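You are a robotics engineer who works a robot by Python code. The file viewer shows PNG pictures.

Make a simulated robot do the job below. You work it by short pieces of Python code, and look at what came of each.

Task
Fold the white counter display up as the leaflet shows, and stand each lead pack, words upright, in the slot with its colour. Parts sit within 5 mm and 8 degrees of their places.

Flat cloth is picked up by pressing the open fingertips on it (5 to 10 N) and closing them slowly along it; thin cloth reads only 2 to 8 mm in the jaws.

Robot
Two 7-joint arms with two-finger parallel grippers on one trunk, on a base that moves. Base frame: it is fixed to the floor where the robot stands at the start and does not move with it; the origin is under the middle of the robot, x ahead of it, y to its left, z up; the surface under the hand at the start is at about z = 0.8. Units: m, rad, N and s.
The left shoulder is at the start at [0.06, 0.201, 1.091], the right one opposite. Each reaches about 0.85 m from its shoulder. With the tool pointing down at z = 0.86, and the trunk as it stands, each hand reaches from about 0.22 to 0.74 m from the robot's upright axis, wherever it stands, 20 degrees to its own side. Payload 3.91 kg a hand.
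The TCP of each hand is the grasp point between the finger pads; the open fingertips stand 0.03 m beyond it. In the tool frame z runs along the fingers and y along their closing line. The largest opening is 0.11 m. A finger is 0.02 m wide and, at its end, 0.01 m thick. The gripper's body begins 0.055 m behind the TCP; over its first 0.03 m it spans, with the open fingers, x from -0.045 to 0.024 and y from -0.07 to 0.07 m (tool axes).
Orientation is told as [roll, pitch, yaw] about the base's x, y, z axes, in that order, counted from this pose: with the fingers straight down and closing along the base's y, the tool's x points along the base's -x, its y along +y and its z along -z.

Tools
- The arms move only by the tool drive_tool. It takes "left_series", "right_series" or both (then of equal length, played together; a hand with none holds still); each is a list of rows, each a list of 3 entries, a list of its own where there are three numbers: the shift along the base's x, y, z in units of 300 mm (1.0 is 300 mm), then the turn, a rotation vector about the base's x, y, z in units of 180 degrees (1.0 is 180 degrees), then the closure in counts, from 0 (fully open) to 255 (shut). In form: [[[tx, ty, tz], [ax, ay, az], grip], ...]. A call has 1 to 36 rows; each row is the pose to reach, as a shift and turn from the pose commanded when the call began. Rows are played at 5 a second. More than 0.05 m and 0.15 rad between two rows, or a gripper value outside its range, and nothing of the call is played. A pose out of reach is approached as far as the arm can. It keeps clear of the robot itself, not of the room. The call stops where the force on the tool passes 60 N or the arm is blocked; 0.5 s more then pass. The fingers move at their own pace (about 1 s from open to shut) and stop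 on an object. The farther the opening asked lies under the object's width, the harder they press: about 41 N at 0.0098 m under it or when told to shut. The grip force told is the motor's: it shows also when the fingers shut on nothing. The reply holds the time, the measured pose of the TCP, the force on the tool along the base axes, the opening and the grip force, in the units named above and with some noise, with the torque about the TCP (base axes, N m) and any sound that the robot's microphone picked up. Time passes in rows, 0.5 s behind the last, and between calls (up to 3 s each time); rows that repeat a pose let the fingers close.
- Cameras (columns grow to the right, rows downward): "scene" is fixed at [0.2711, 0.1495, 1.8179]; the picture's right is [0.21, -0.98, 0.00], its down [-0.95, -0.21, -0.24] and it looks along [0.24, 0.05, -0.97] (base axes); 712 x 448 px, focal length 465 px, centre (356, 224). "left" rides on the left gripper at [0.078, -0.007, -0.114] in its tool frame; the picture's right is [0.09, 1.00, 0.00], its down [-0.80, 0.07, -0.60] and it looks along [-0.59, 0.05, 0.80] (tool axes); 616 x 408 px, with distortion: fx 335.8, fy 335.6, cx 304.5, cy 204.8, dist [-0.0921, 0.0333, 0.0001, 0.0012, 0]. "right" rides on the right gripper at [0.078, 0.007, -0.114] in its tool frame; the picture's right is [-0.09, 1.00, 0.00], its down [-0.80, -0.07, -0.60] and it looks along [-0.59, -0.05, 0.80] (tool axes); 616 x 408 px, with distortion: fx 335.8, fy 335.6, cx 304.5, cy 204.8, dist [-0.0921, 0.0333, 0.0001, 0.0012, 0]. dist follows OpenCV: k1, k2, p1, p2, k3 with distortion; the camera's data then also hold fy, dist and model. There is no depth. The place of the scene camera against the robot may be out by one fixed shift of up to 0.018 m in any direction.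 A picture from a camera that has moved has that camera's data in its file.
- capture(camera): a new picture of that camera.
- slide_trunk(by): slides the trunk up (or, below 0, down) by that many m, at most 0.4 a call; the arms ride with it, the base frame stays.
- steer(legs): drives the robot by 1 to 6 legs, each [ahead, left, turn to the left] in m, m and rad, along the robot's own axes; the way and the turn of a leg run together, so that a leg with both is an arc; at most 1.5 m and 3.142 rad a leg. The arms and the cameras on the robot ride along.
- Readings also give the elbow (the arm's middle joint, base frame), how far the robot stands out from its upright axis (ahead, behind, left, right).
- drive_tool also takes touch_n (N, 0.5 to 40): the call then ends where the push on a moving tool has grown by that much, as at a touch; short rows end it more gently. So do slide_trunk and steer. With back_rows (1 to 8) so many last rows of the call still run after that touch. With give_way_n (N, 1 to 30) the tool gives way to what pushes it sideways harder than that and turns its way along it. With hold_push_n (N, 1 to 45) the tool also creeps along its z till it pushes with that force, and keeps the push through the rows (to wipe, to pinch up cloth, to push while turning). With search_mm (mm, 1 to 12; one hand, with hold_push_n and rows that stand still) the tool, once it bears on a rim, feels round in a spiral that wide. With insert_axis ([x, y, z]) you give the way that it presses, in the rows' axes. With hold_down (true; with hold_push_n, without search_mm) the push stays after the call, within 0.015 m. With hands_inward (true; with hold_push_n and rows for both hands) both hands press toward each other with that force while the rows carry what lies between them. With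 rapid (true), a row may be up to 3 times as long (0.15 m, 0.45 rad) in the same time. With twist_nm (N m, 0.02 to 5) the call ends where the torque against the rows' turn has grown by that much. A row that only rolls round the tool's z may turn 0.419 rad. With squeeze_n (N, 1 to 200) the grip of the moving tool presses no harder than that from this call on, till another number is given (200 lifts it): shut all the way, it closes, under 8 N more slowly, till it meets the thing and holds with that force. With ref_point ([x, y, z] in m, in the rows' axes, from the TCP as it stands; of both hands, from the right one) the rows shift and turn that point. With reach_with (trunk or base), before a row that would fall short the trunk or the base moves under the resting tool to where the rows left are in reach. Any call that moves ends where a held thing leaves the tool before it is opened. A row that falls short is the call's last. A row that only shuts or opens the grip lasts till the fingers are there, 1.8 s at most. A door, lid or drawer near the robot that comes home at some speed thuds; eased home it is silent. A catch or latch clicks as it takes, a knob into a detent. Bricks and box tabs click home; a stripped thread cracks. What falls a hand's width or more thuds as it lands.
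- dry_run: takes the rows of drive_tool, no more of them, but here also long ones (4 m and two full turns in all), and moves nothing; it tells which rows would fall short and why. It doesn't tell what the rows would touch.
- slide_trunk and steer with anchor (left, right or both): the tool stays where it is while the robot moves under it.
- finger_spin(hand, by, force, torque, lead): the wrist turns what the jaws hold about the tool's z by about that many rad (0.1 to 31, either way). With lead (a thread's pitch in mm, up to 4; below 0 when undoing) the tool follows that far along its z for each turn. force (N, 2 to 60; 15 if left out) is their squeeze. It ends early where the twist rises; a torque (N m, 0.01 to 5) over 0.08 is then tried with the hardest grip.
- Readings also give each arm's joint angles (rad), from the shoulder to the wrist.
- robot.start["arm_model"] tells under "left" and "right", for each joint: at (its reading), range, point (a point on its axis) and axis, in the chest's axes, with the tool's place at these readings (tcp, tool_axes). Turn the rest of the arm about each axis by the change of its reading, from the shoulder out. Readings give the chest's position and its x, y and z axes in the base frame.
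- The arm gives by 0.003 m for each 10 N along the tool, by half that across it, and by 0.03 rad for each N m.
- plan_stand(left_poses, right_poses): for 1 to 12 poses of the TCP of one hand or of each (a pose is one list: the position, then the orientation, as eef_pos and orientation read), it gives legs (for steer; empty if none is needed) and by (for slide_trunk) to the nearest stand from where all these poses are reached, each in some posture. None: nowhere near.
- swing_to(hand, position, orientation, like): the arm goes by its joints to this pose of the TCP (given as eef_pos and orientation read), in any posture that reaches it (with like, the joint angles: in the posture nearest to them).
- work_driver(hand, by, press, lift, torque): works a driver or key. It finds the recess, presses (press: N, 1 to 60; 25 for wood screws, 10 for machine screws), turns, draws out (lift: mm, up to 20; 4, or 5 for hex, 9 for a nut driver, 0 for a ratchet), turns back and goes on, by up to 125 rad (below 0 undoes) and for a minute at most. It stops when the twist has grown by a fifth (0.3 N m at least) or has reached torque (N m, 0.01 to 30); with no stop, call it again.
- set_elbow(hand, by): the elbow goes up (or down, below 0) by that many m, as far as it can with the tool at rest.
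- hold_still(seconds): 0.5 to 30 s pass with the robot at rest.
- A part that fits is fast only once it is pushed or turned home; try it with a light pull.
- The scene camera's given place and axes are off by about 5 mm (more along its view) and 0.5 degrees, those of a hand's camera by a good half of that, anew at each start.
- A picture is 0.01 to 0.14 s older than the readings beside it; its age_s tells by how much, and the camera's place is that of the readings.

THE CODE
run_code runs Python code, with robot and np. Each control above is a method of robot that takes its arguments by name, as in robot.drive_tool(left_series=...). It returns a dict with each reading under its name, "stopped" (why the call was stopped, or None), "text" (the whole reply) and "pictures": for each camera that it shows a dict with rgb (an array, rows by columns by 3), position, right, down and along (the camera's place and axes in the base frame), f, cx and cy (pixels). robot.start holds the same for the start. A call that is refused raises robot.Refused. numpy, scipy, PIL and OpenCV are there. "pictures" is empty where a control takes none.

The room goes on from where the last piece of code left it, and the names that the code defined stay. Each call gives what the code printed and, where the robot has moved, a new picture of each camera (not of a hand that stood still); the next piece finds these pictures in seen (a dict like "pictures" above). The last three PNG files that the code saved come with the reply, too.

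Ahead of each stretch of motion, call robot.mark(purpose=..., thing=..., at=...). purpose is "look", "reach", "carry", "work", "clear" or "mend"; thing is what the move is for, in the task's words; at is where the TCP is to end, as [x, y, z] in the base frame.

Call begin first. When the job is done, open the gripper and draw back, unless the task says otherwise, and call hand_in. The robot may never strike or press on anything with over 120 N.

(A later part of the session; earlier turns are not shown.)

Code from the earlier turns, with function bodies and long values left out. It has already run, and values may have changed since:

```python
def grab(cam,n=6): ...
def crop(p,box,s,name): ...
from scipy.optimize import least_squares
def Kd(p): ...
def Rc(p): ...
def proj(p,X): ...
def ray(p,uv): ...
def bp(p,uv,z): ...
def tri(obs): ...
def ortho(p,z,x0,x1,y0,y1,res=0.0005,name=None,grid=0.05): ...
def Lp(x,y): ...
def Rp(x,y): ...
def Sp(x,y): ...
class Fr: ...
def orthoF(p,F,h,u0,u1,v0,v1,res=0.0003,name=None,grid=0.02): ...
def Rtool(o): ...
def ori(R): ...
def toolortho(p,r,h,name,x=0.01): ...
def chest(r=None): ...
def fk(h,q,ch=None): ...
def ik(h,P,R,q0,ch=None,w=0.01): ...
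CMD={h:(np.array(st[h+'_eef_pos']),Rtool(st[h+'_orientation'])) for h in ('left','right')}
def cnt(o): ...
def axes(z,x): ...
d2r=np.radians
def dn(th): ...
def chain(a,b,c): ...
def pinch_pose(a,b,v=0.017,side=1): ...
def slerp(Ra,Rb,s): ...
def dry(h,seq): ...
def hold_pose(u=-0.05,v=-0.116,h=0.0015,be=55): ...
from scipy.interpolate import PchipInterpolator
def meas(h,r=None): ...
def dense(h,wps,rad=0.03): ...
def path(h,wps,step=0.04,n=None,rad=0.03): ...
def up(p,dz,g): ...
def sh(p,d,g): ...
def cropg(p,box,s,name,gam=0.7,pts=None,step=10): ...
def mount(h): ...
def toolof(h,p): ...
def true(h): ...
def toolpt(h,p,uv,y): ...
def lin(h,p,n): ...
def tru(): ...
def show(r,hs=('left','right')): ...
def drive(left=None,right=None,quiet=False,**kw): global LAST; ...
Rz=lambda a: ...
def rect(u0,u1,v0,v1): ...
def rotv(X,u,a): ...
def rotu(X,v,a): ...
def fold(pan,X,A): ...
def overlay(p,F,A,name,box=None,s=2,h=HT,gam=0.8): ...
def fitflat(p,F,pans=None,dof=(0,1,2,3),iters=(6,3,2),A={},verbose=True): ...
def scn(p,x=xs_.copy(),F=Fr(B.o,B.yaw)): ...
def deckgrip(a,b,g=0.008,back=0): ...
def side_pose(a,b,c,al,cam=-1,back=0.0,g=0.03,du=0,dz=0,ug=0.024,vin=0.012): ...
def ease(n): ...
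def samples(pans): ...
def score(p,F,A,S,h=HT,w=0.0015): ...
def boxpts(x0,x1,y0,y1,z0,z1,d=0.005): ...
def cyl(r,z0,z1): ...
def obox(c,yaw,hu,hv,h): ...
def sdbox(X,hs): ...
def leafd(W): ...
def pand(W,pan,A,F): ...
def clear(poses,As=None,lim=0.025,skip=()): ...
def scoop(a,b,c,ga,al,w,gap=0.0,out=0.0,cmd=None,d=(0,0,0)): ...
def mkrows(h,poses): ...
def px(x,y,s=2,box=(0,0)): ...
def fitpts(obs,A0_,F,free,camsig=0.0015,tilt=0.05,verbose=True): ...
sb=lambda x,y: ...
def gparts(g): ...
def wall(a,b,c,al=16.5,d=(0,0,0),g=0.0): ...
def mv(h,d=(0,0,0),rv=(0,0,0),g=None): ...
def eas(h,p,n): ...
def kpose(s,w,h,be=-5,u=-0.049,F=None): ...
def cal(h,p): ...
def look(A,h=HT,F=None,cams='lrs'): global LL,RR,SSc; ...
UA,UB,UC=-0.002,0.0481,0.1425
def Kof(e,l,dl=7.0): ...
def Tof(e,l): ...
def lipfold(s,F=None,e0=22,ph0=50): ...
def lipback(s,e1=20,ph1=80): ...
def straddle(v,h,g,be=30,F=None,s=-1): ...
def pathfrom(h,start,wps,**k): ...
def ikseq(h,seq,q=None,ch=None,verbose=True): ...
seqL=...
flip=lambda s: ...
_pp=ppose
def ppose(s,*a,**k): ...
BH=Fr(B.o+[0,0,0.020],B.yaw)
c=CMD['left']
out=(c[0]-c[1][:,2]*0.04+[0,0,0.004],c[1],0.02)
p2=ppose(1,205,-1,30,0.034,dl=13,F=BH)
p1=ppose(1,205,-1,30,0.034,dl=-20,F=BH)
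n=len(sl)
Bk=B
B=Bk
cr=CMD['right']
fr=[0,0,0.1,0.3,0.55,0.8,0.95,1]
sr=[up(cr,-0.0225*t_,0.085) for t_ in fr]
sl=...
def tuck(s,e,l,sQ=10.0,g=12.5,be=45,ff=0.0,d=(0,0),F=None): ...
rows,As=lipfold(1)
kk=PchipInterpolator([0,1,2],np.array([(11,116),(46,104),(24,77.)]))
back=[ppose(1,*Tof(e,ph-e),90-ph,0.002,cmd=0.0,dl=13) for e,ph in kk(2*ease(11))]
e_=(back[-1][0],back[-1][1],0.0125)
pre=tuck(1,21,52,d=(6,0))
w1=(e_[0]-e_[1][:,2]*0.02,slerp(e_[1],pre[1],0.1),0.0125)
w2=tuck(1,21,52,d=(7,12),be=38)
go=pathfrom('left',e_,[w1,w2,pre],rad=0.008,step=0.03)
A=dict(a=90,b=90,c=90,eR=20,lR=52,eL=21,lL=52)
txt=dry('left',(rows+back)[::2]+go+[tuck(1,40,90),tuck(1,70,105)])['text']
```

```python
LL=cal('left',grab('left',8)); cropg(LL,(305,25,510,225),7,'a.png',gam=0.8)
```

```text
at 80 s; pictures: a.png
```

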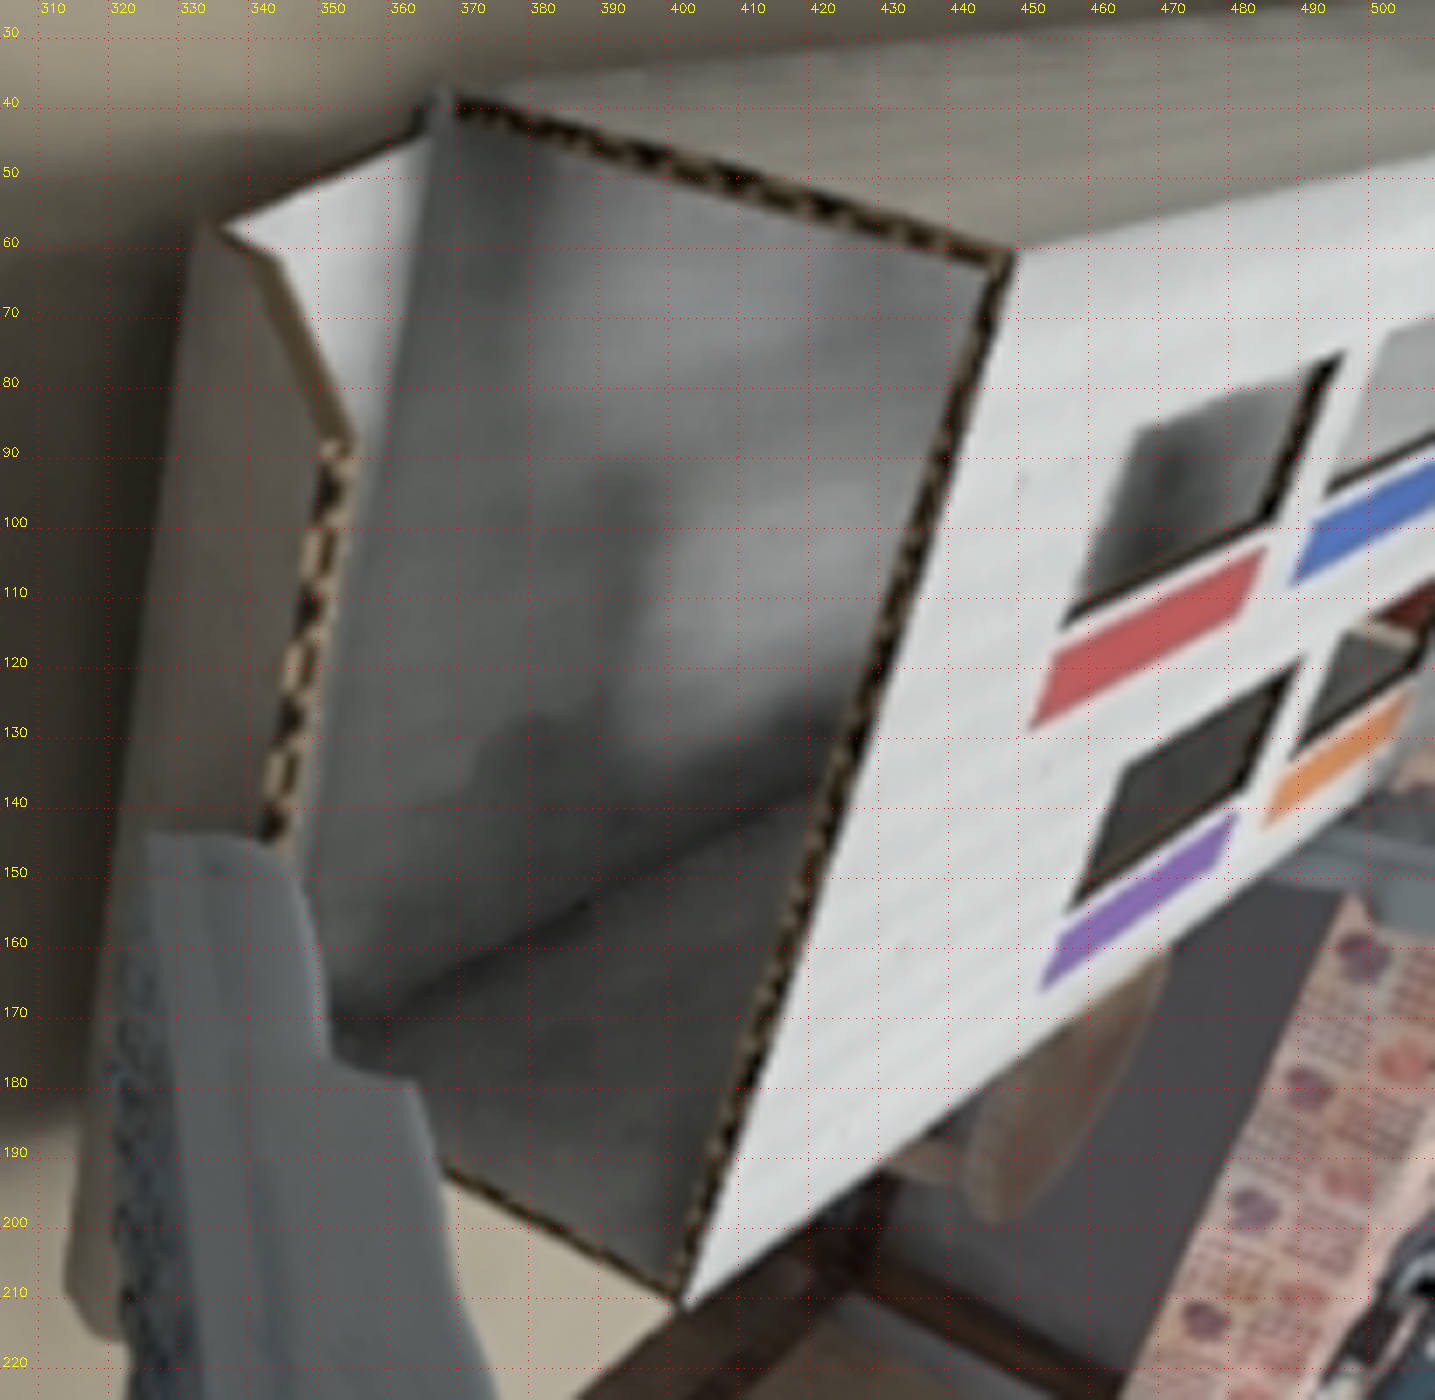

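```python
DB=UB*1000-1.25; DC=UC*1000+1.25
def fitend(p,h,pts,A0_,free):
    def f(x):
        A=dict(A0_); A.update(zip(free,x[3:]))
        return np.r_[np.concatenate([proj(p,B.w(fold(pan,np.array([X])/1000.,A)+x[:3]/1000))[0]-uv for pan,X,uv in pts]),x[:3]/4]
    s=least_squares(f,np.r_[0,0,0,[A0_[k] for k in free]],loss='soft_l1'); A=dict(A0_); A.update(zip(free,map(float,s.x[3:])))
    off=(B.l(p['tool'][0])-B.l(CMD[h][0]))*1000-s.x[:3]
    print('box shift',s.x[:3].round(1),{k:round(A[k],1) for k in free},'hand vs cmd in box frame',off.round(1),'res',np.hypot(*s.fun[:-3].reshape(-1,2).T).round(1))
    return A,off,s.x[:3]
pts=[('deck',(DB,131,0),(450,60)),('deck',(DC,131,0),(401.7,212.3)),('back',(-0.7,131,0),(368.5,37.3)),('deck',(83,96.8,0),(455.7,115)),('deck',(64.6,40.2,0),(497,74.5)),('deck',(123.5,62.5,0),(457,155)),('deck',(105.1,6,0),(491.5,117.5)),
('endL',(-3.5,178.9,2.5),(335.8,57.2)),('lipL',(-11.5,200,0),(350.5,87)),('lipL',(-11.5,200,2.5),(355.7,86.5)),('lipL',(-3.5,187,2.5),(344,61))]
A,off,_=fitend(LL,'left',pts,A,['eL','lL']); print(Tof(A['eL'],A['lL']))
```

```text
box shift [-2.8 -1.9 -0.2] {'eL': 18.0, 'lL': 50.8} hand vs cmd in box frame [1.9 1.  2.3] res [0.9 1.1 1.1 0.7 0.4 2.4 1.4 1.3 0.4 0.1 1.1]
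[185.7699  34.4936]
at 80 s; pictures: none, as the robot has not moved
```

```python
def tuckrows(s,e0,l0,d):
    kk=PchipInterpolator(np.arange(6),np.array([(e0,l0,0),(e0+4,68,1.2),(29+(e0-18)*.7,85,2),(39,98,2.6),(50,105,3.3),(57,108,3.5)],float))
    return [tuck(s,e0,l0,d=(d[0]+2.5,d[1])),tuck(s,e0,l0,d=d)]+[tuck(s,e,l,ff=ff,d=d) for e,l,ff in kk(5*ease(14))]
dL=(-1.0,-2.3)
sl=tuckrows(1,18,51,dL)
robot.mark(purpose='work',thing='counter display: fold the left end up and tuck its lip under the deck',at=list(map(float,sl[-1][0])))
drive(left=sl)
A.update(eL=57,lL=108); look(A,cams='l'); cropg(LL,(265,45,470,285),6,'b.png',gam=0.8)
```

```text
t 83.3 stopped: None {}
  left tcpB [-48.4 172.3  59.1] err [0.6 0.8 3. ] rot [-0.004  0.     0.002] F [-1.2  6.9  8.9] T [-0.118  0.02  -0.02 ] open 0.0132 g 1.2 q [ 0.42  0.95 -0.69  1.35 -2.24 -1.43 -1.16]
  right tcpB [-50.1 -67.7  58.1] err [ 0.6 -2.7  1.6] rot [-0.002 -0.004  0.004] F [-0.2 -4.   4. ] T [ 0.013 -0.164  0.03 ] open 0.0959 g 32.4 q [-0.6   1.24 -0.12  1.31  0.52  0.63  1.54]
at 83 s; pictures: scene, left, a.png, b.png
```

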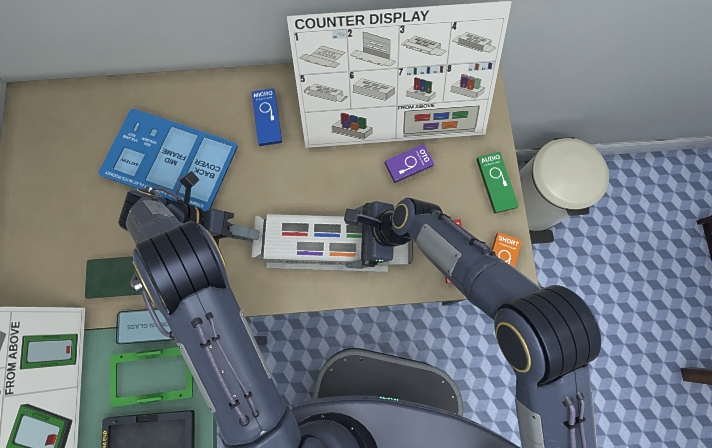

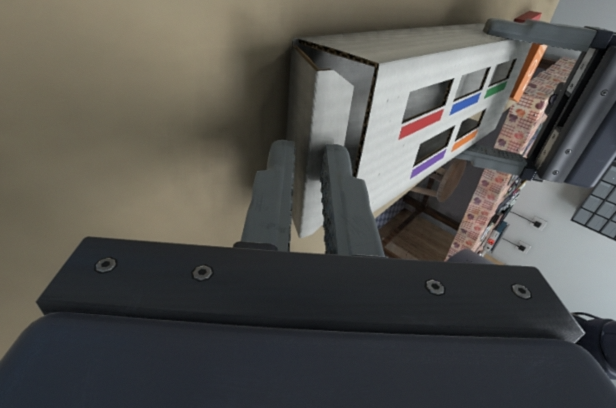

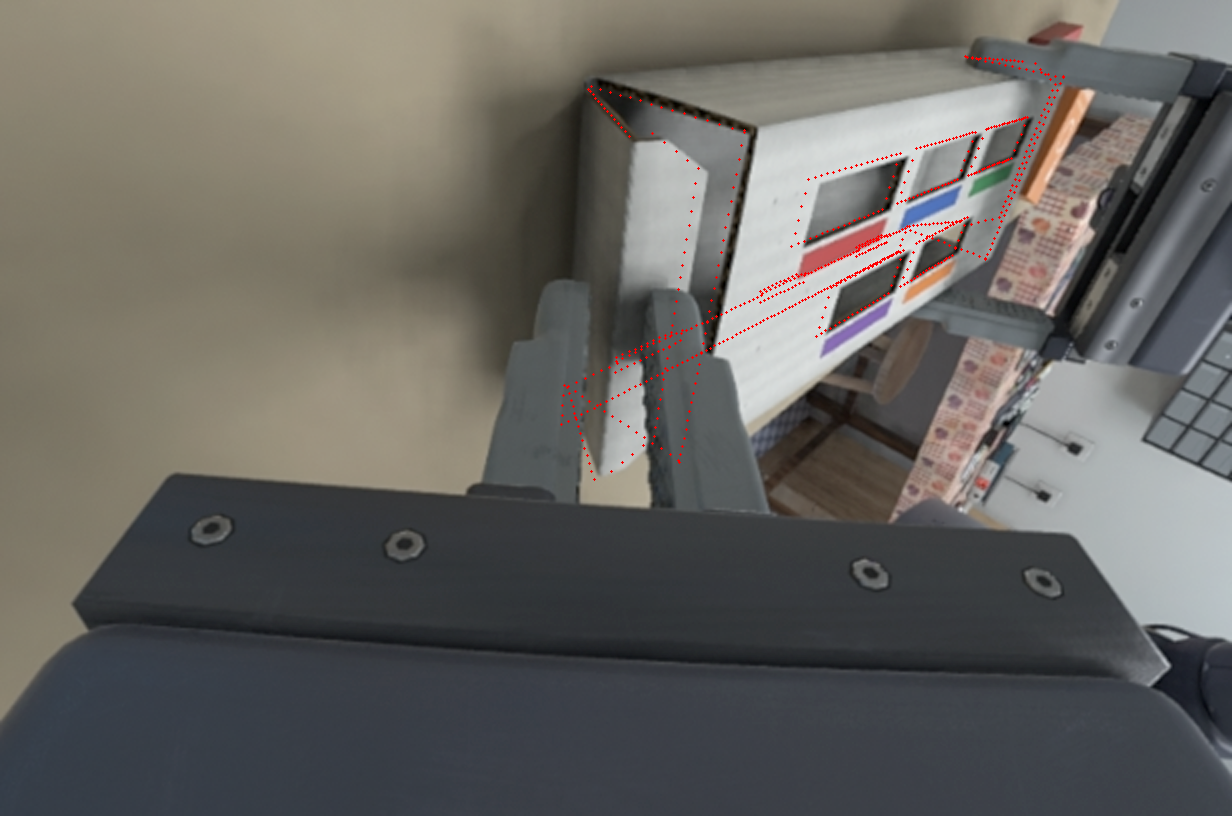

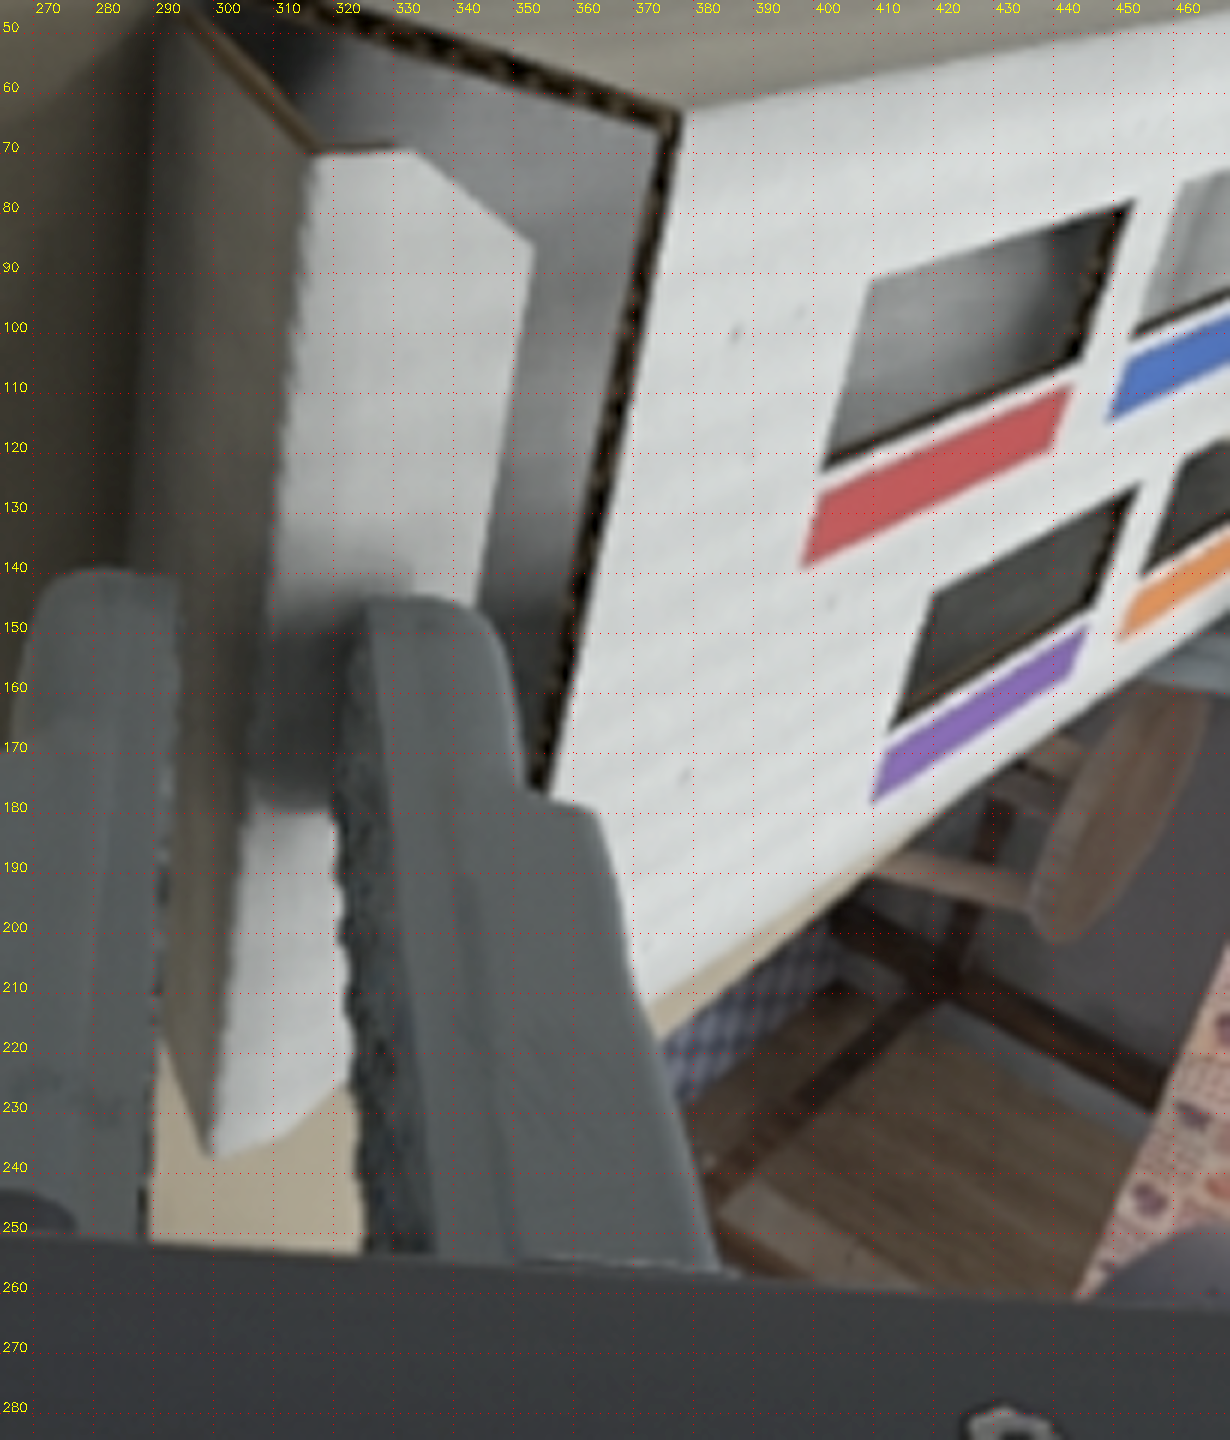

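```python
pts=[('deck',(DB,131,0),(378.7,62.8)),('back',(-0.7,131,0),px(595,78)),('deck',(83,96.8,0),(401,123.3)),('deck',(64.6,40.2,0),(454,77.3)),('deck',(123.5,62.5,0),(412.3,167)),('deck',(105.1,6,0),(455,124.5)),
('lipL',(-11.5,200,0),(353.5,85.3)),('lipL',(-3.5,187,0),(333,69.3)),('lipL',(-3.5,178.5,0),(316.7,70.5)),('lipL',(-94,178.5,0),(299.3,237.5))]
A,off,_=fitend(LL,'left',pts,A,['eL','lL']); print(Tof(A['eL'],A['lL']),Tof(57,108))
for k in ((60,113),(64,114),(68,111),(71,106),(74,101)): print(k,Tof(*k),B.l(tuck(1,*k,ff=3.5,d=dL)[0])*1000)
```

```text
box shift [-1.3 -4.7 -1.8] {'eL': 57.4, 'lL': 111.8} hand vs cmd in box frame [2.  5.5 4.8] res [1.2 1.6 0.7 0.8 1.3 1.1 0.4 0.9 0.6 1.4]
[137.8946  45.9771] [138.6201  47.2307]
(60, 113) [135.8051  45.7422] [-49.     169.1095  55.9253]
(64, 114) [132.6596  45.508 ] [-49.     166.2515  56.4896]
(68, 111) [129.6314  46.4852] [-49.     163.4513  57.5506]
(71, 106) [127.3952  48.0605] [-49.     161.374   58.6955]
(74, 101) [125.1419  49.5112] [-49.     159.2698  59.7255]
at 83 s; pictures: none, as the robot has not moved
```

```python
sl=[tuck(1,e,l,ff=3.5,d=dL) for e,l in ((59,109),(62,110),(65,110),(68,108),(71,105),(73.5,102),(75,99.5))]
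drive(left=sl)
A.update(eL=75,lL=102); look(A,cams='l'); cropg(LL,(255,25,460,265),6,'b.png',gam=0.8)
```

```text
t 85.1 stopped: None {}
  left tcpB [-50.4 158.9  63.1] err [-1.4  0.3  3.1] rot [-0.012 -0.002  0.006] F [2.  3.6 6. ] T [-0.033 -0.015  0.05 ] open 0.0133 g 4.6 q [ 0.39  0.93 -0.68  1.4  -2.23 -1.41 -1.15]
  right tcpB [-50.1 -67.8  58.1] err [ 0.6 -2.8  1.6] rot [-0.002 -0.005  0.004] F [-0.4 -4.1  3.8] T [ 0.057 -0.202  0.02 ] open 0.0959 g 32.2 q [-0.6   1.24 -0.12  1.32  0.52  0.63  1.54]
at 85 s; pictures: scene, left, a.png, b.png
```

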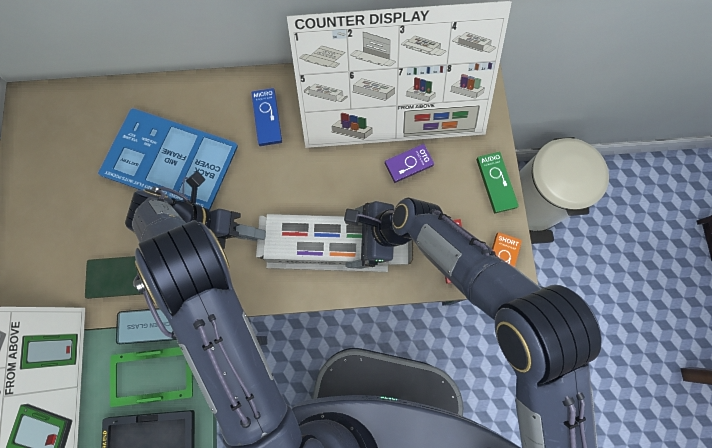

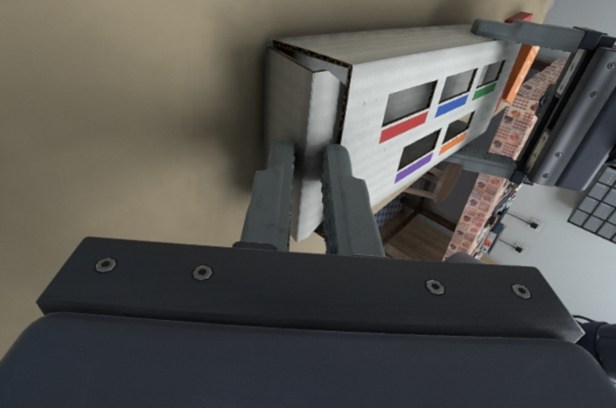

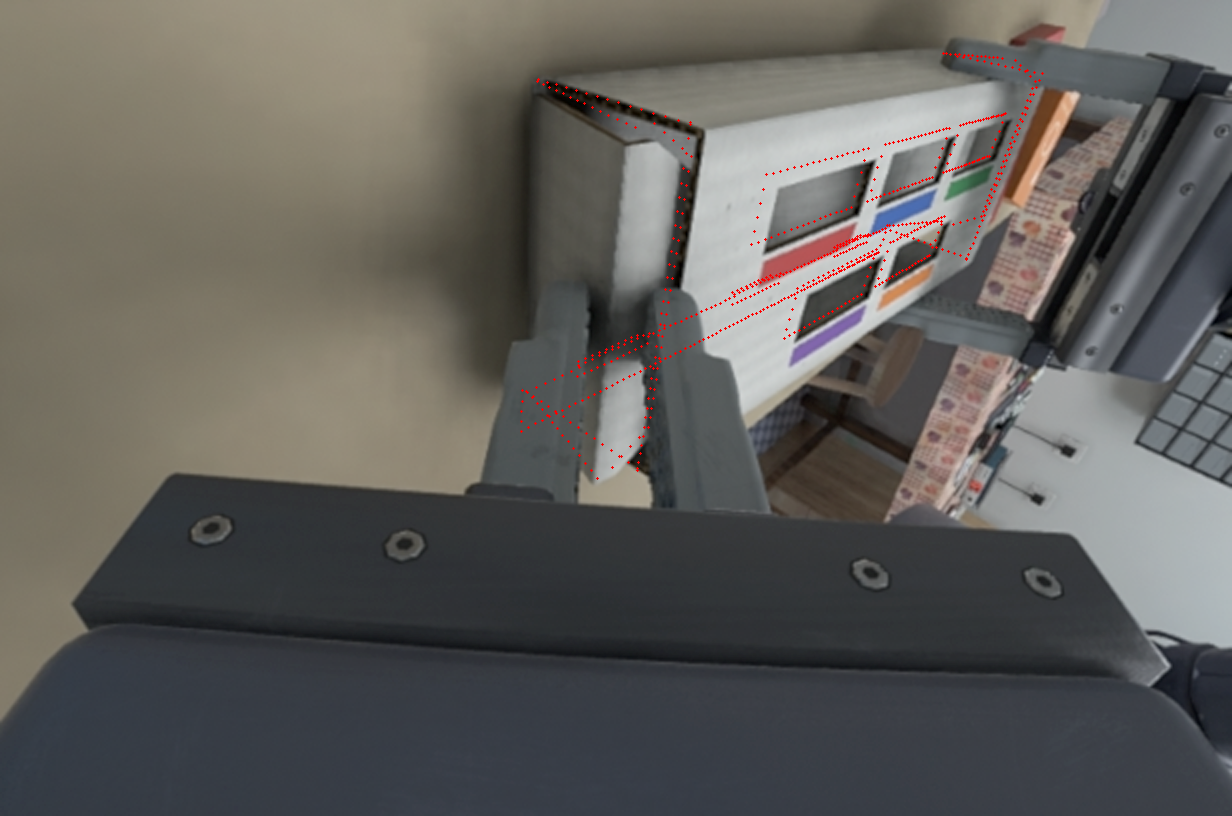

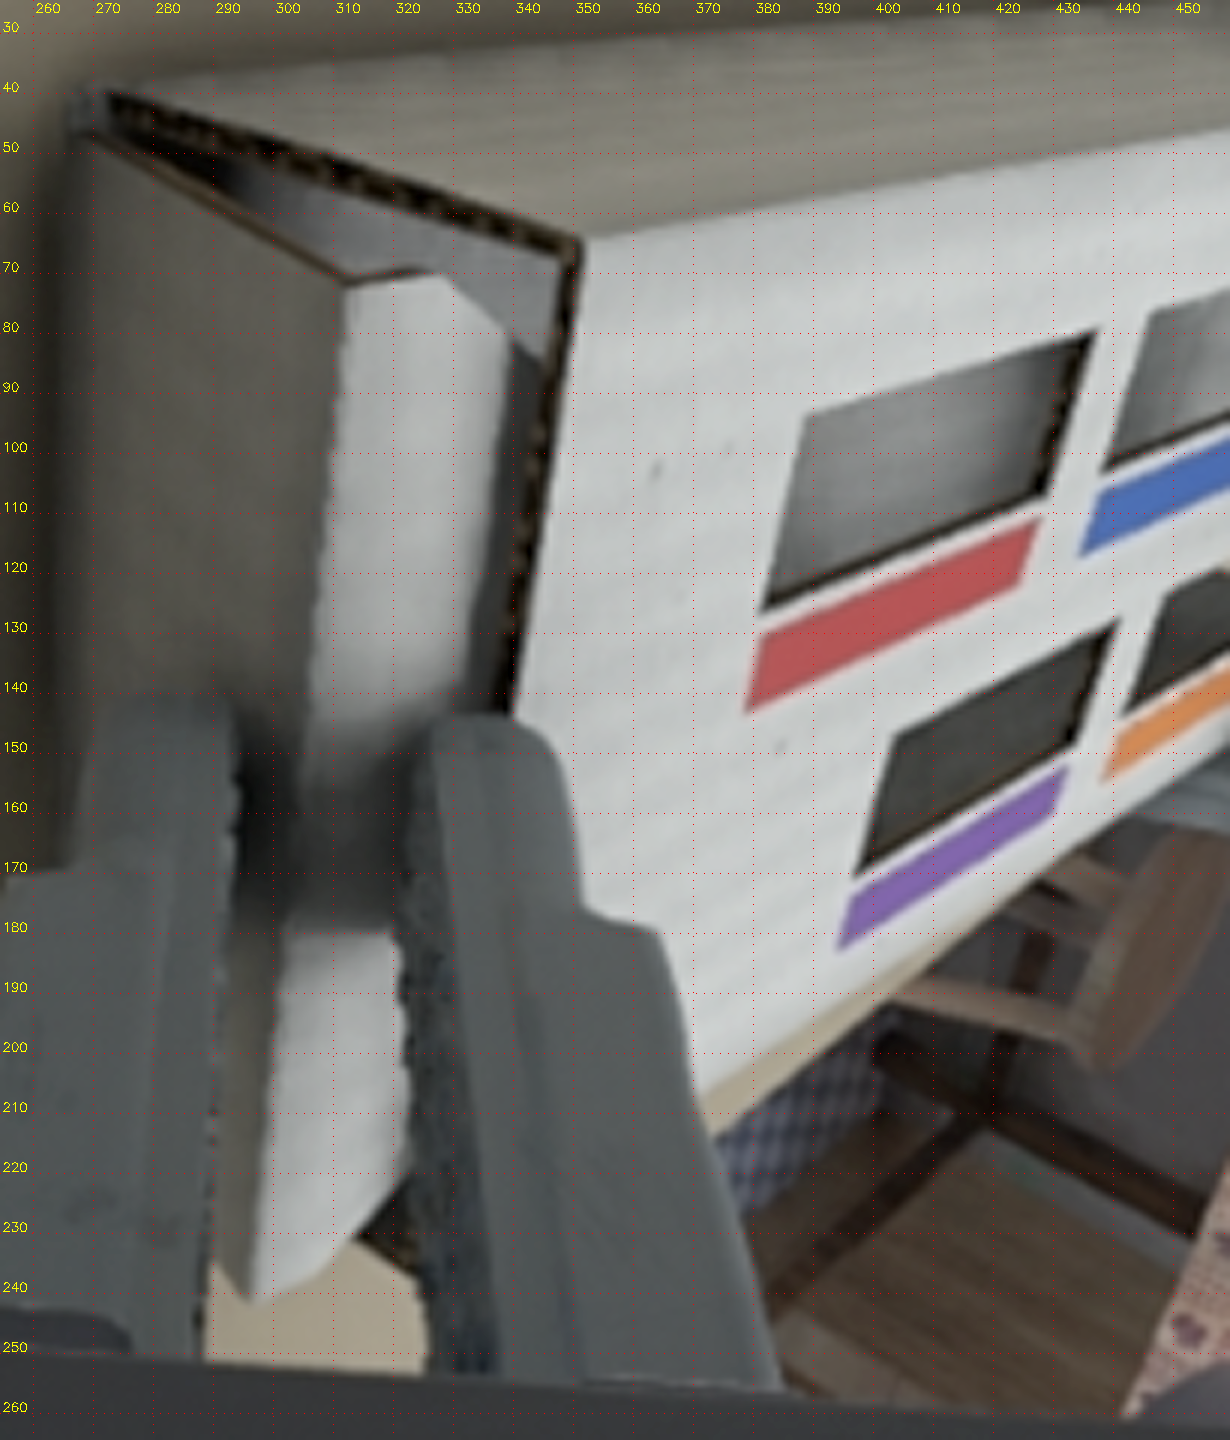

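```python
def homerows(s,o):
    return [ppose(s,w-o[0],h-o[1],45,g/1000,cmd=0.021) for w,h,g in ((145.7,42,13),(145,43.5,17),(142.5,43,21),(139.5,43,21),(136.5,43,21),(134,43,21),(132,43,21))]
sl=homerows(1,(4.3,2.8))
drive(left=sl)
A.update(eL=90,lL=90); look(A,cams='ls',h=0); cropg(LL,(215,25,440,265),6,'b.png',gam=0.8)
```

```text
t 86.8 stopped: None {}
  left tcpB [-50.3 143.   69.6] err [-1.3  1.5  0.8] rot [0.007 0.002 0.002] F [-0.5  7.8 -1.9] T [0.245 0.009 0.01 ] open 0.0225 g 3.2 q [ 0.34  0.9  -0.69  1.45 -2.24 -1.37 -1.14]
  right tcpB [-48.2 -68.5  58.1] err [ 2.5 -3.5  1.6] rot [ 0.003 -0.005  0.001] F [-0.  -6.7  5. ] T [ 0.177 -0.091 -0.03 ] open 0.0959 g 32.0 q [-0.59  1.24 -0.12  1.32  0.52  0.63  1.54]
at 87 s; pictures: scene, left, a.png, c.png, b.png
```

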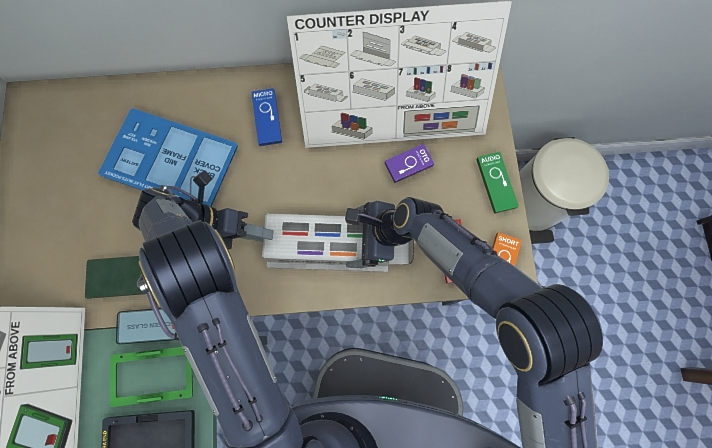

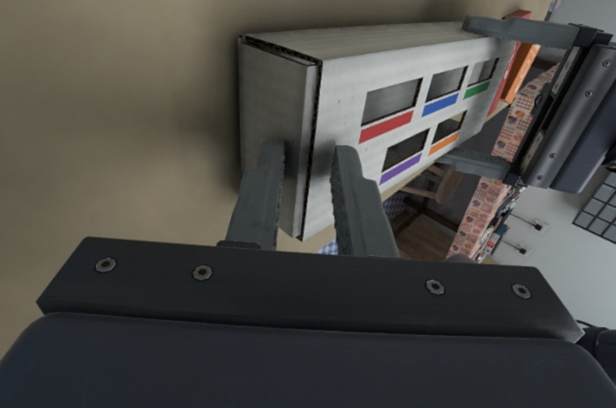

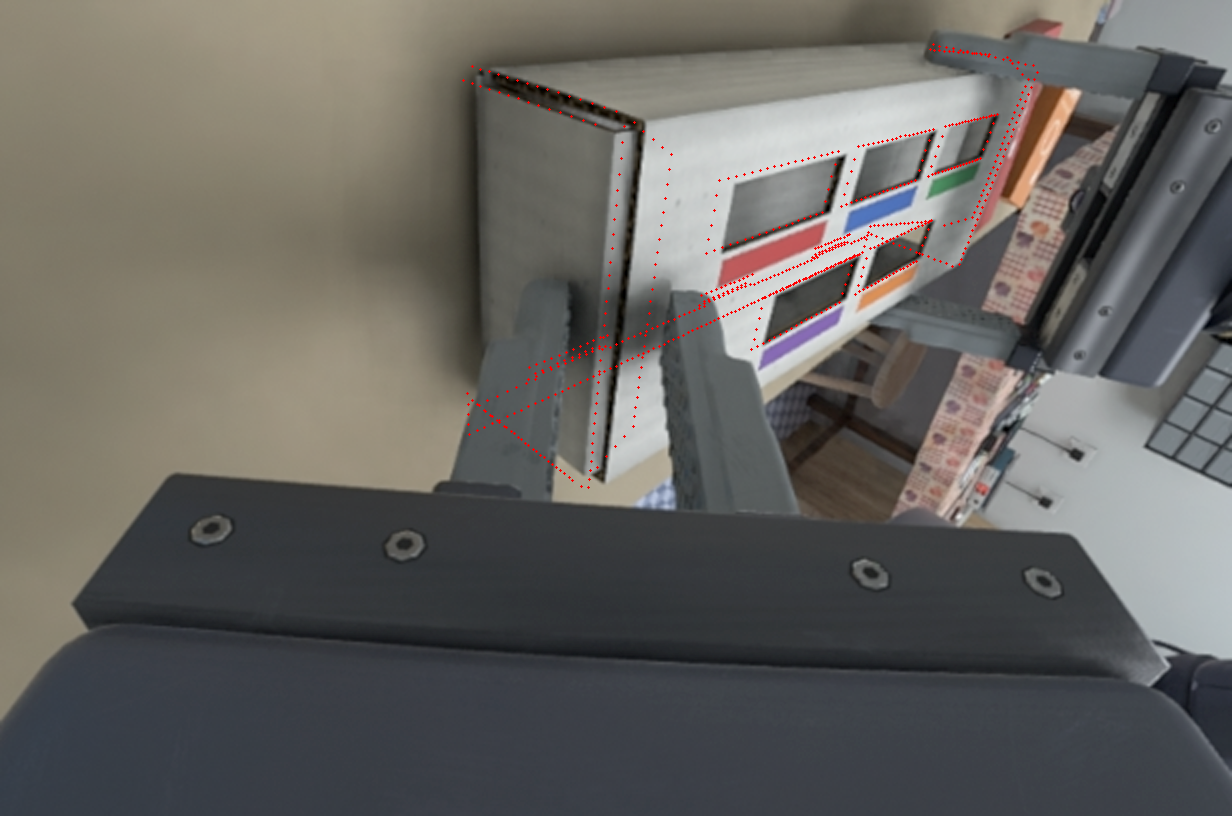

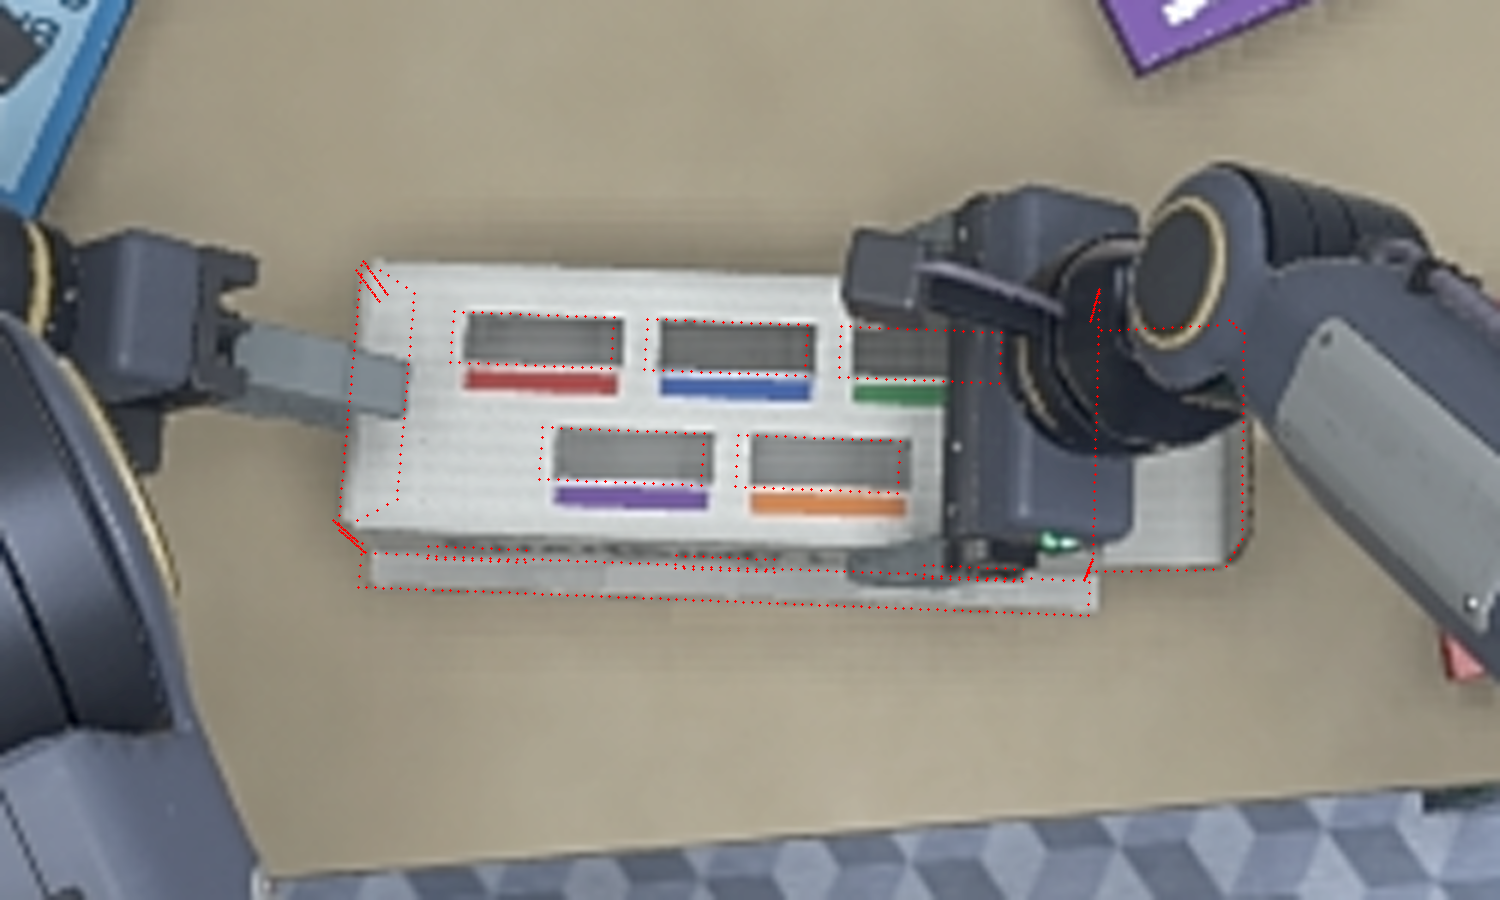

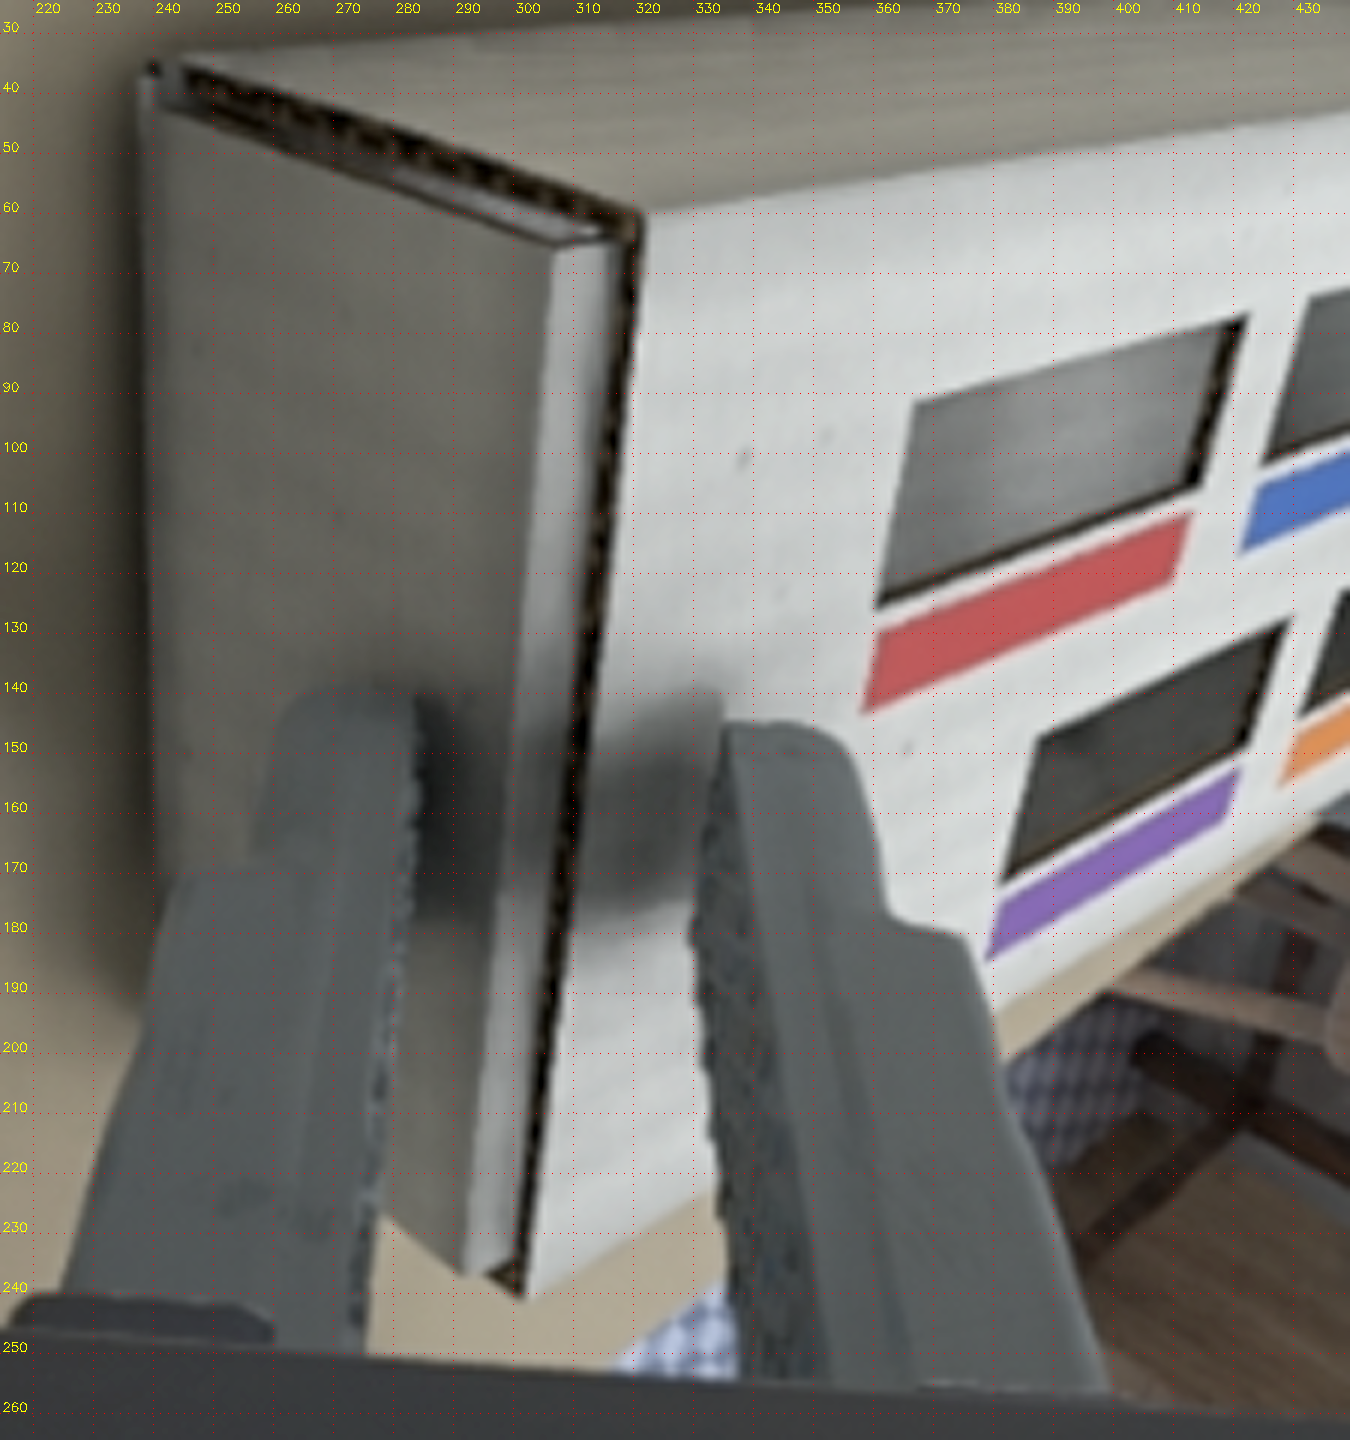

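```python
drive(left=lin('left',mv('left',(0,-4,-1.5)),3))
look(A,cams='',h=0); cropg(LL,(215,25,440,265),6,'b.png',gam=0.8)
```

```text
t 87.7 stopped: None {}
  left tcpB [-50.8 138.2  68.6] err [-1.8  0.7  1.3] rot [0.006 0.001 0.001] F [ 0.3  7.1 -1.1] T [0.243 0.06  0.03 ] open 0.0225 g 3.0 q [ 0.34  0.9  -0.69  1.46 -2.24 -1.36 -1.14]
  right tcpB [-49.4 -70.   59.8] err [ 1.3 -5.   3.3] rot [-0.    -0.003 -0.   ] F [ 0.5 -7.   5.6] T [-0.027 -0.097 -0.02 ] open 0.0959 g 31.9 q [-0.6   1.24 -0.12  1.32  0.52  0.63  1.54]
at 88 s; pictures: scene, left, b.png
```

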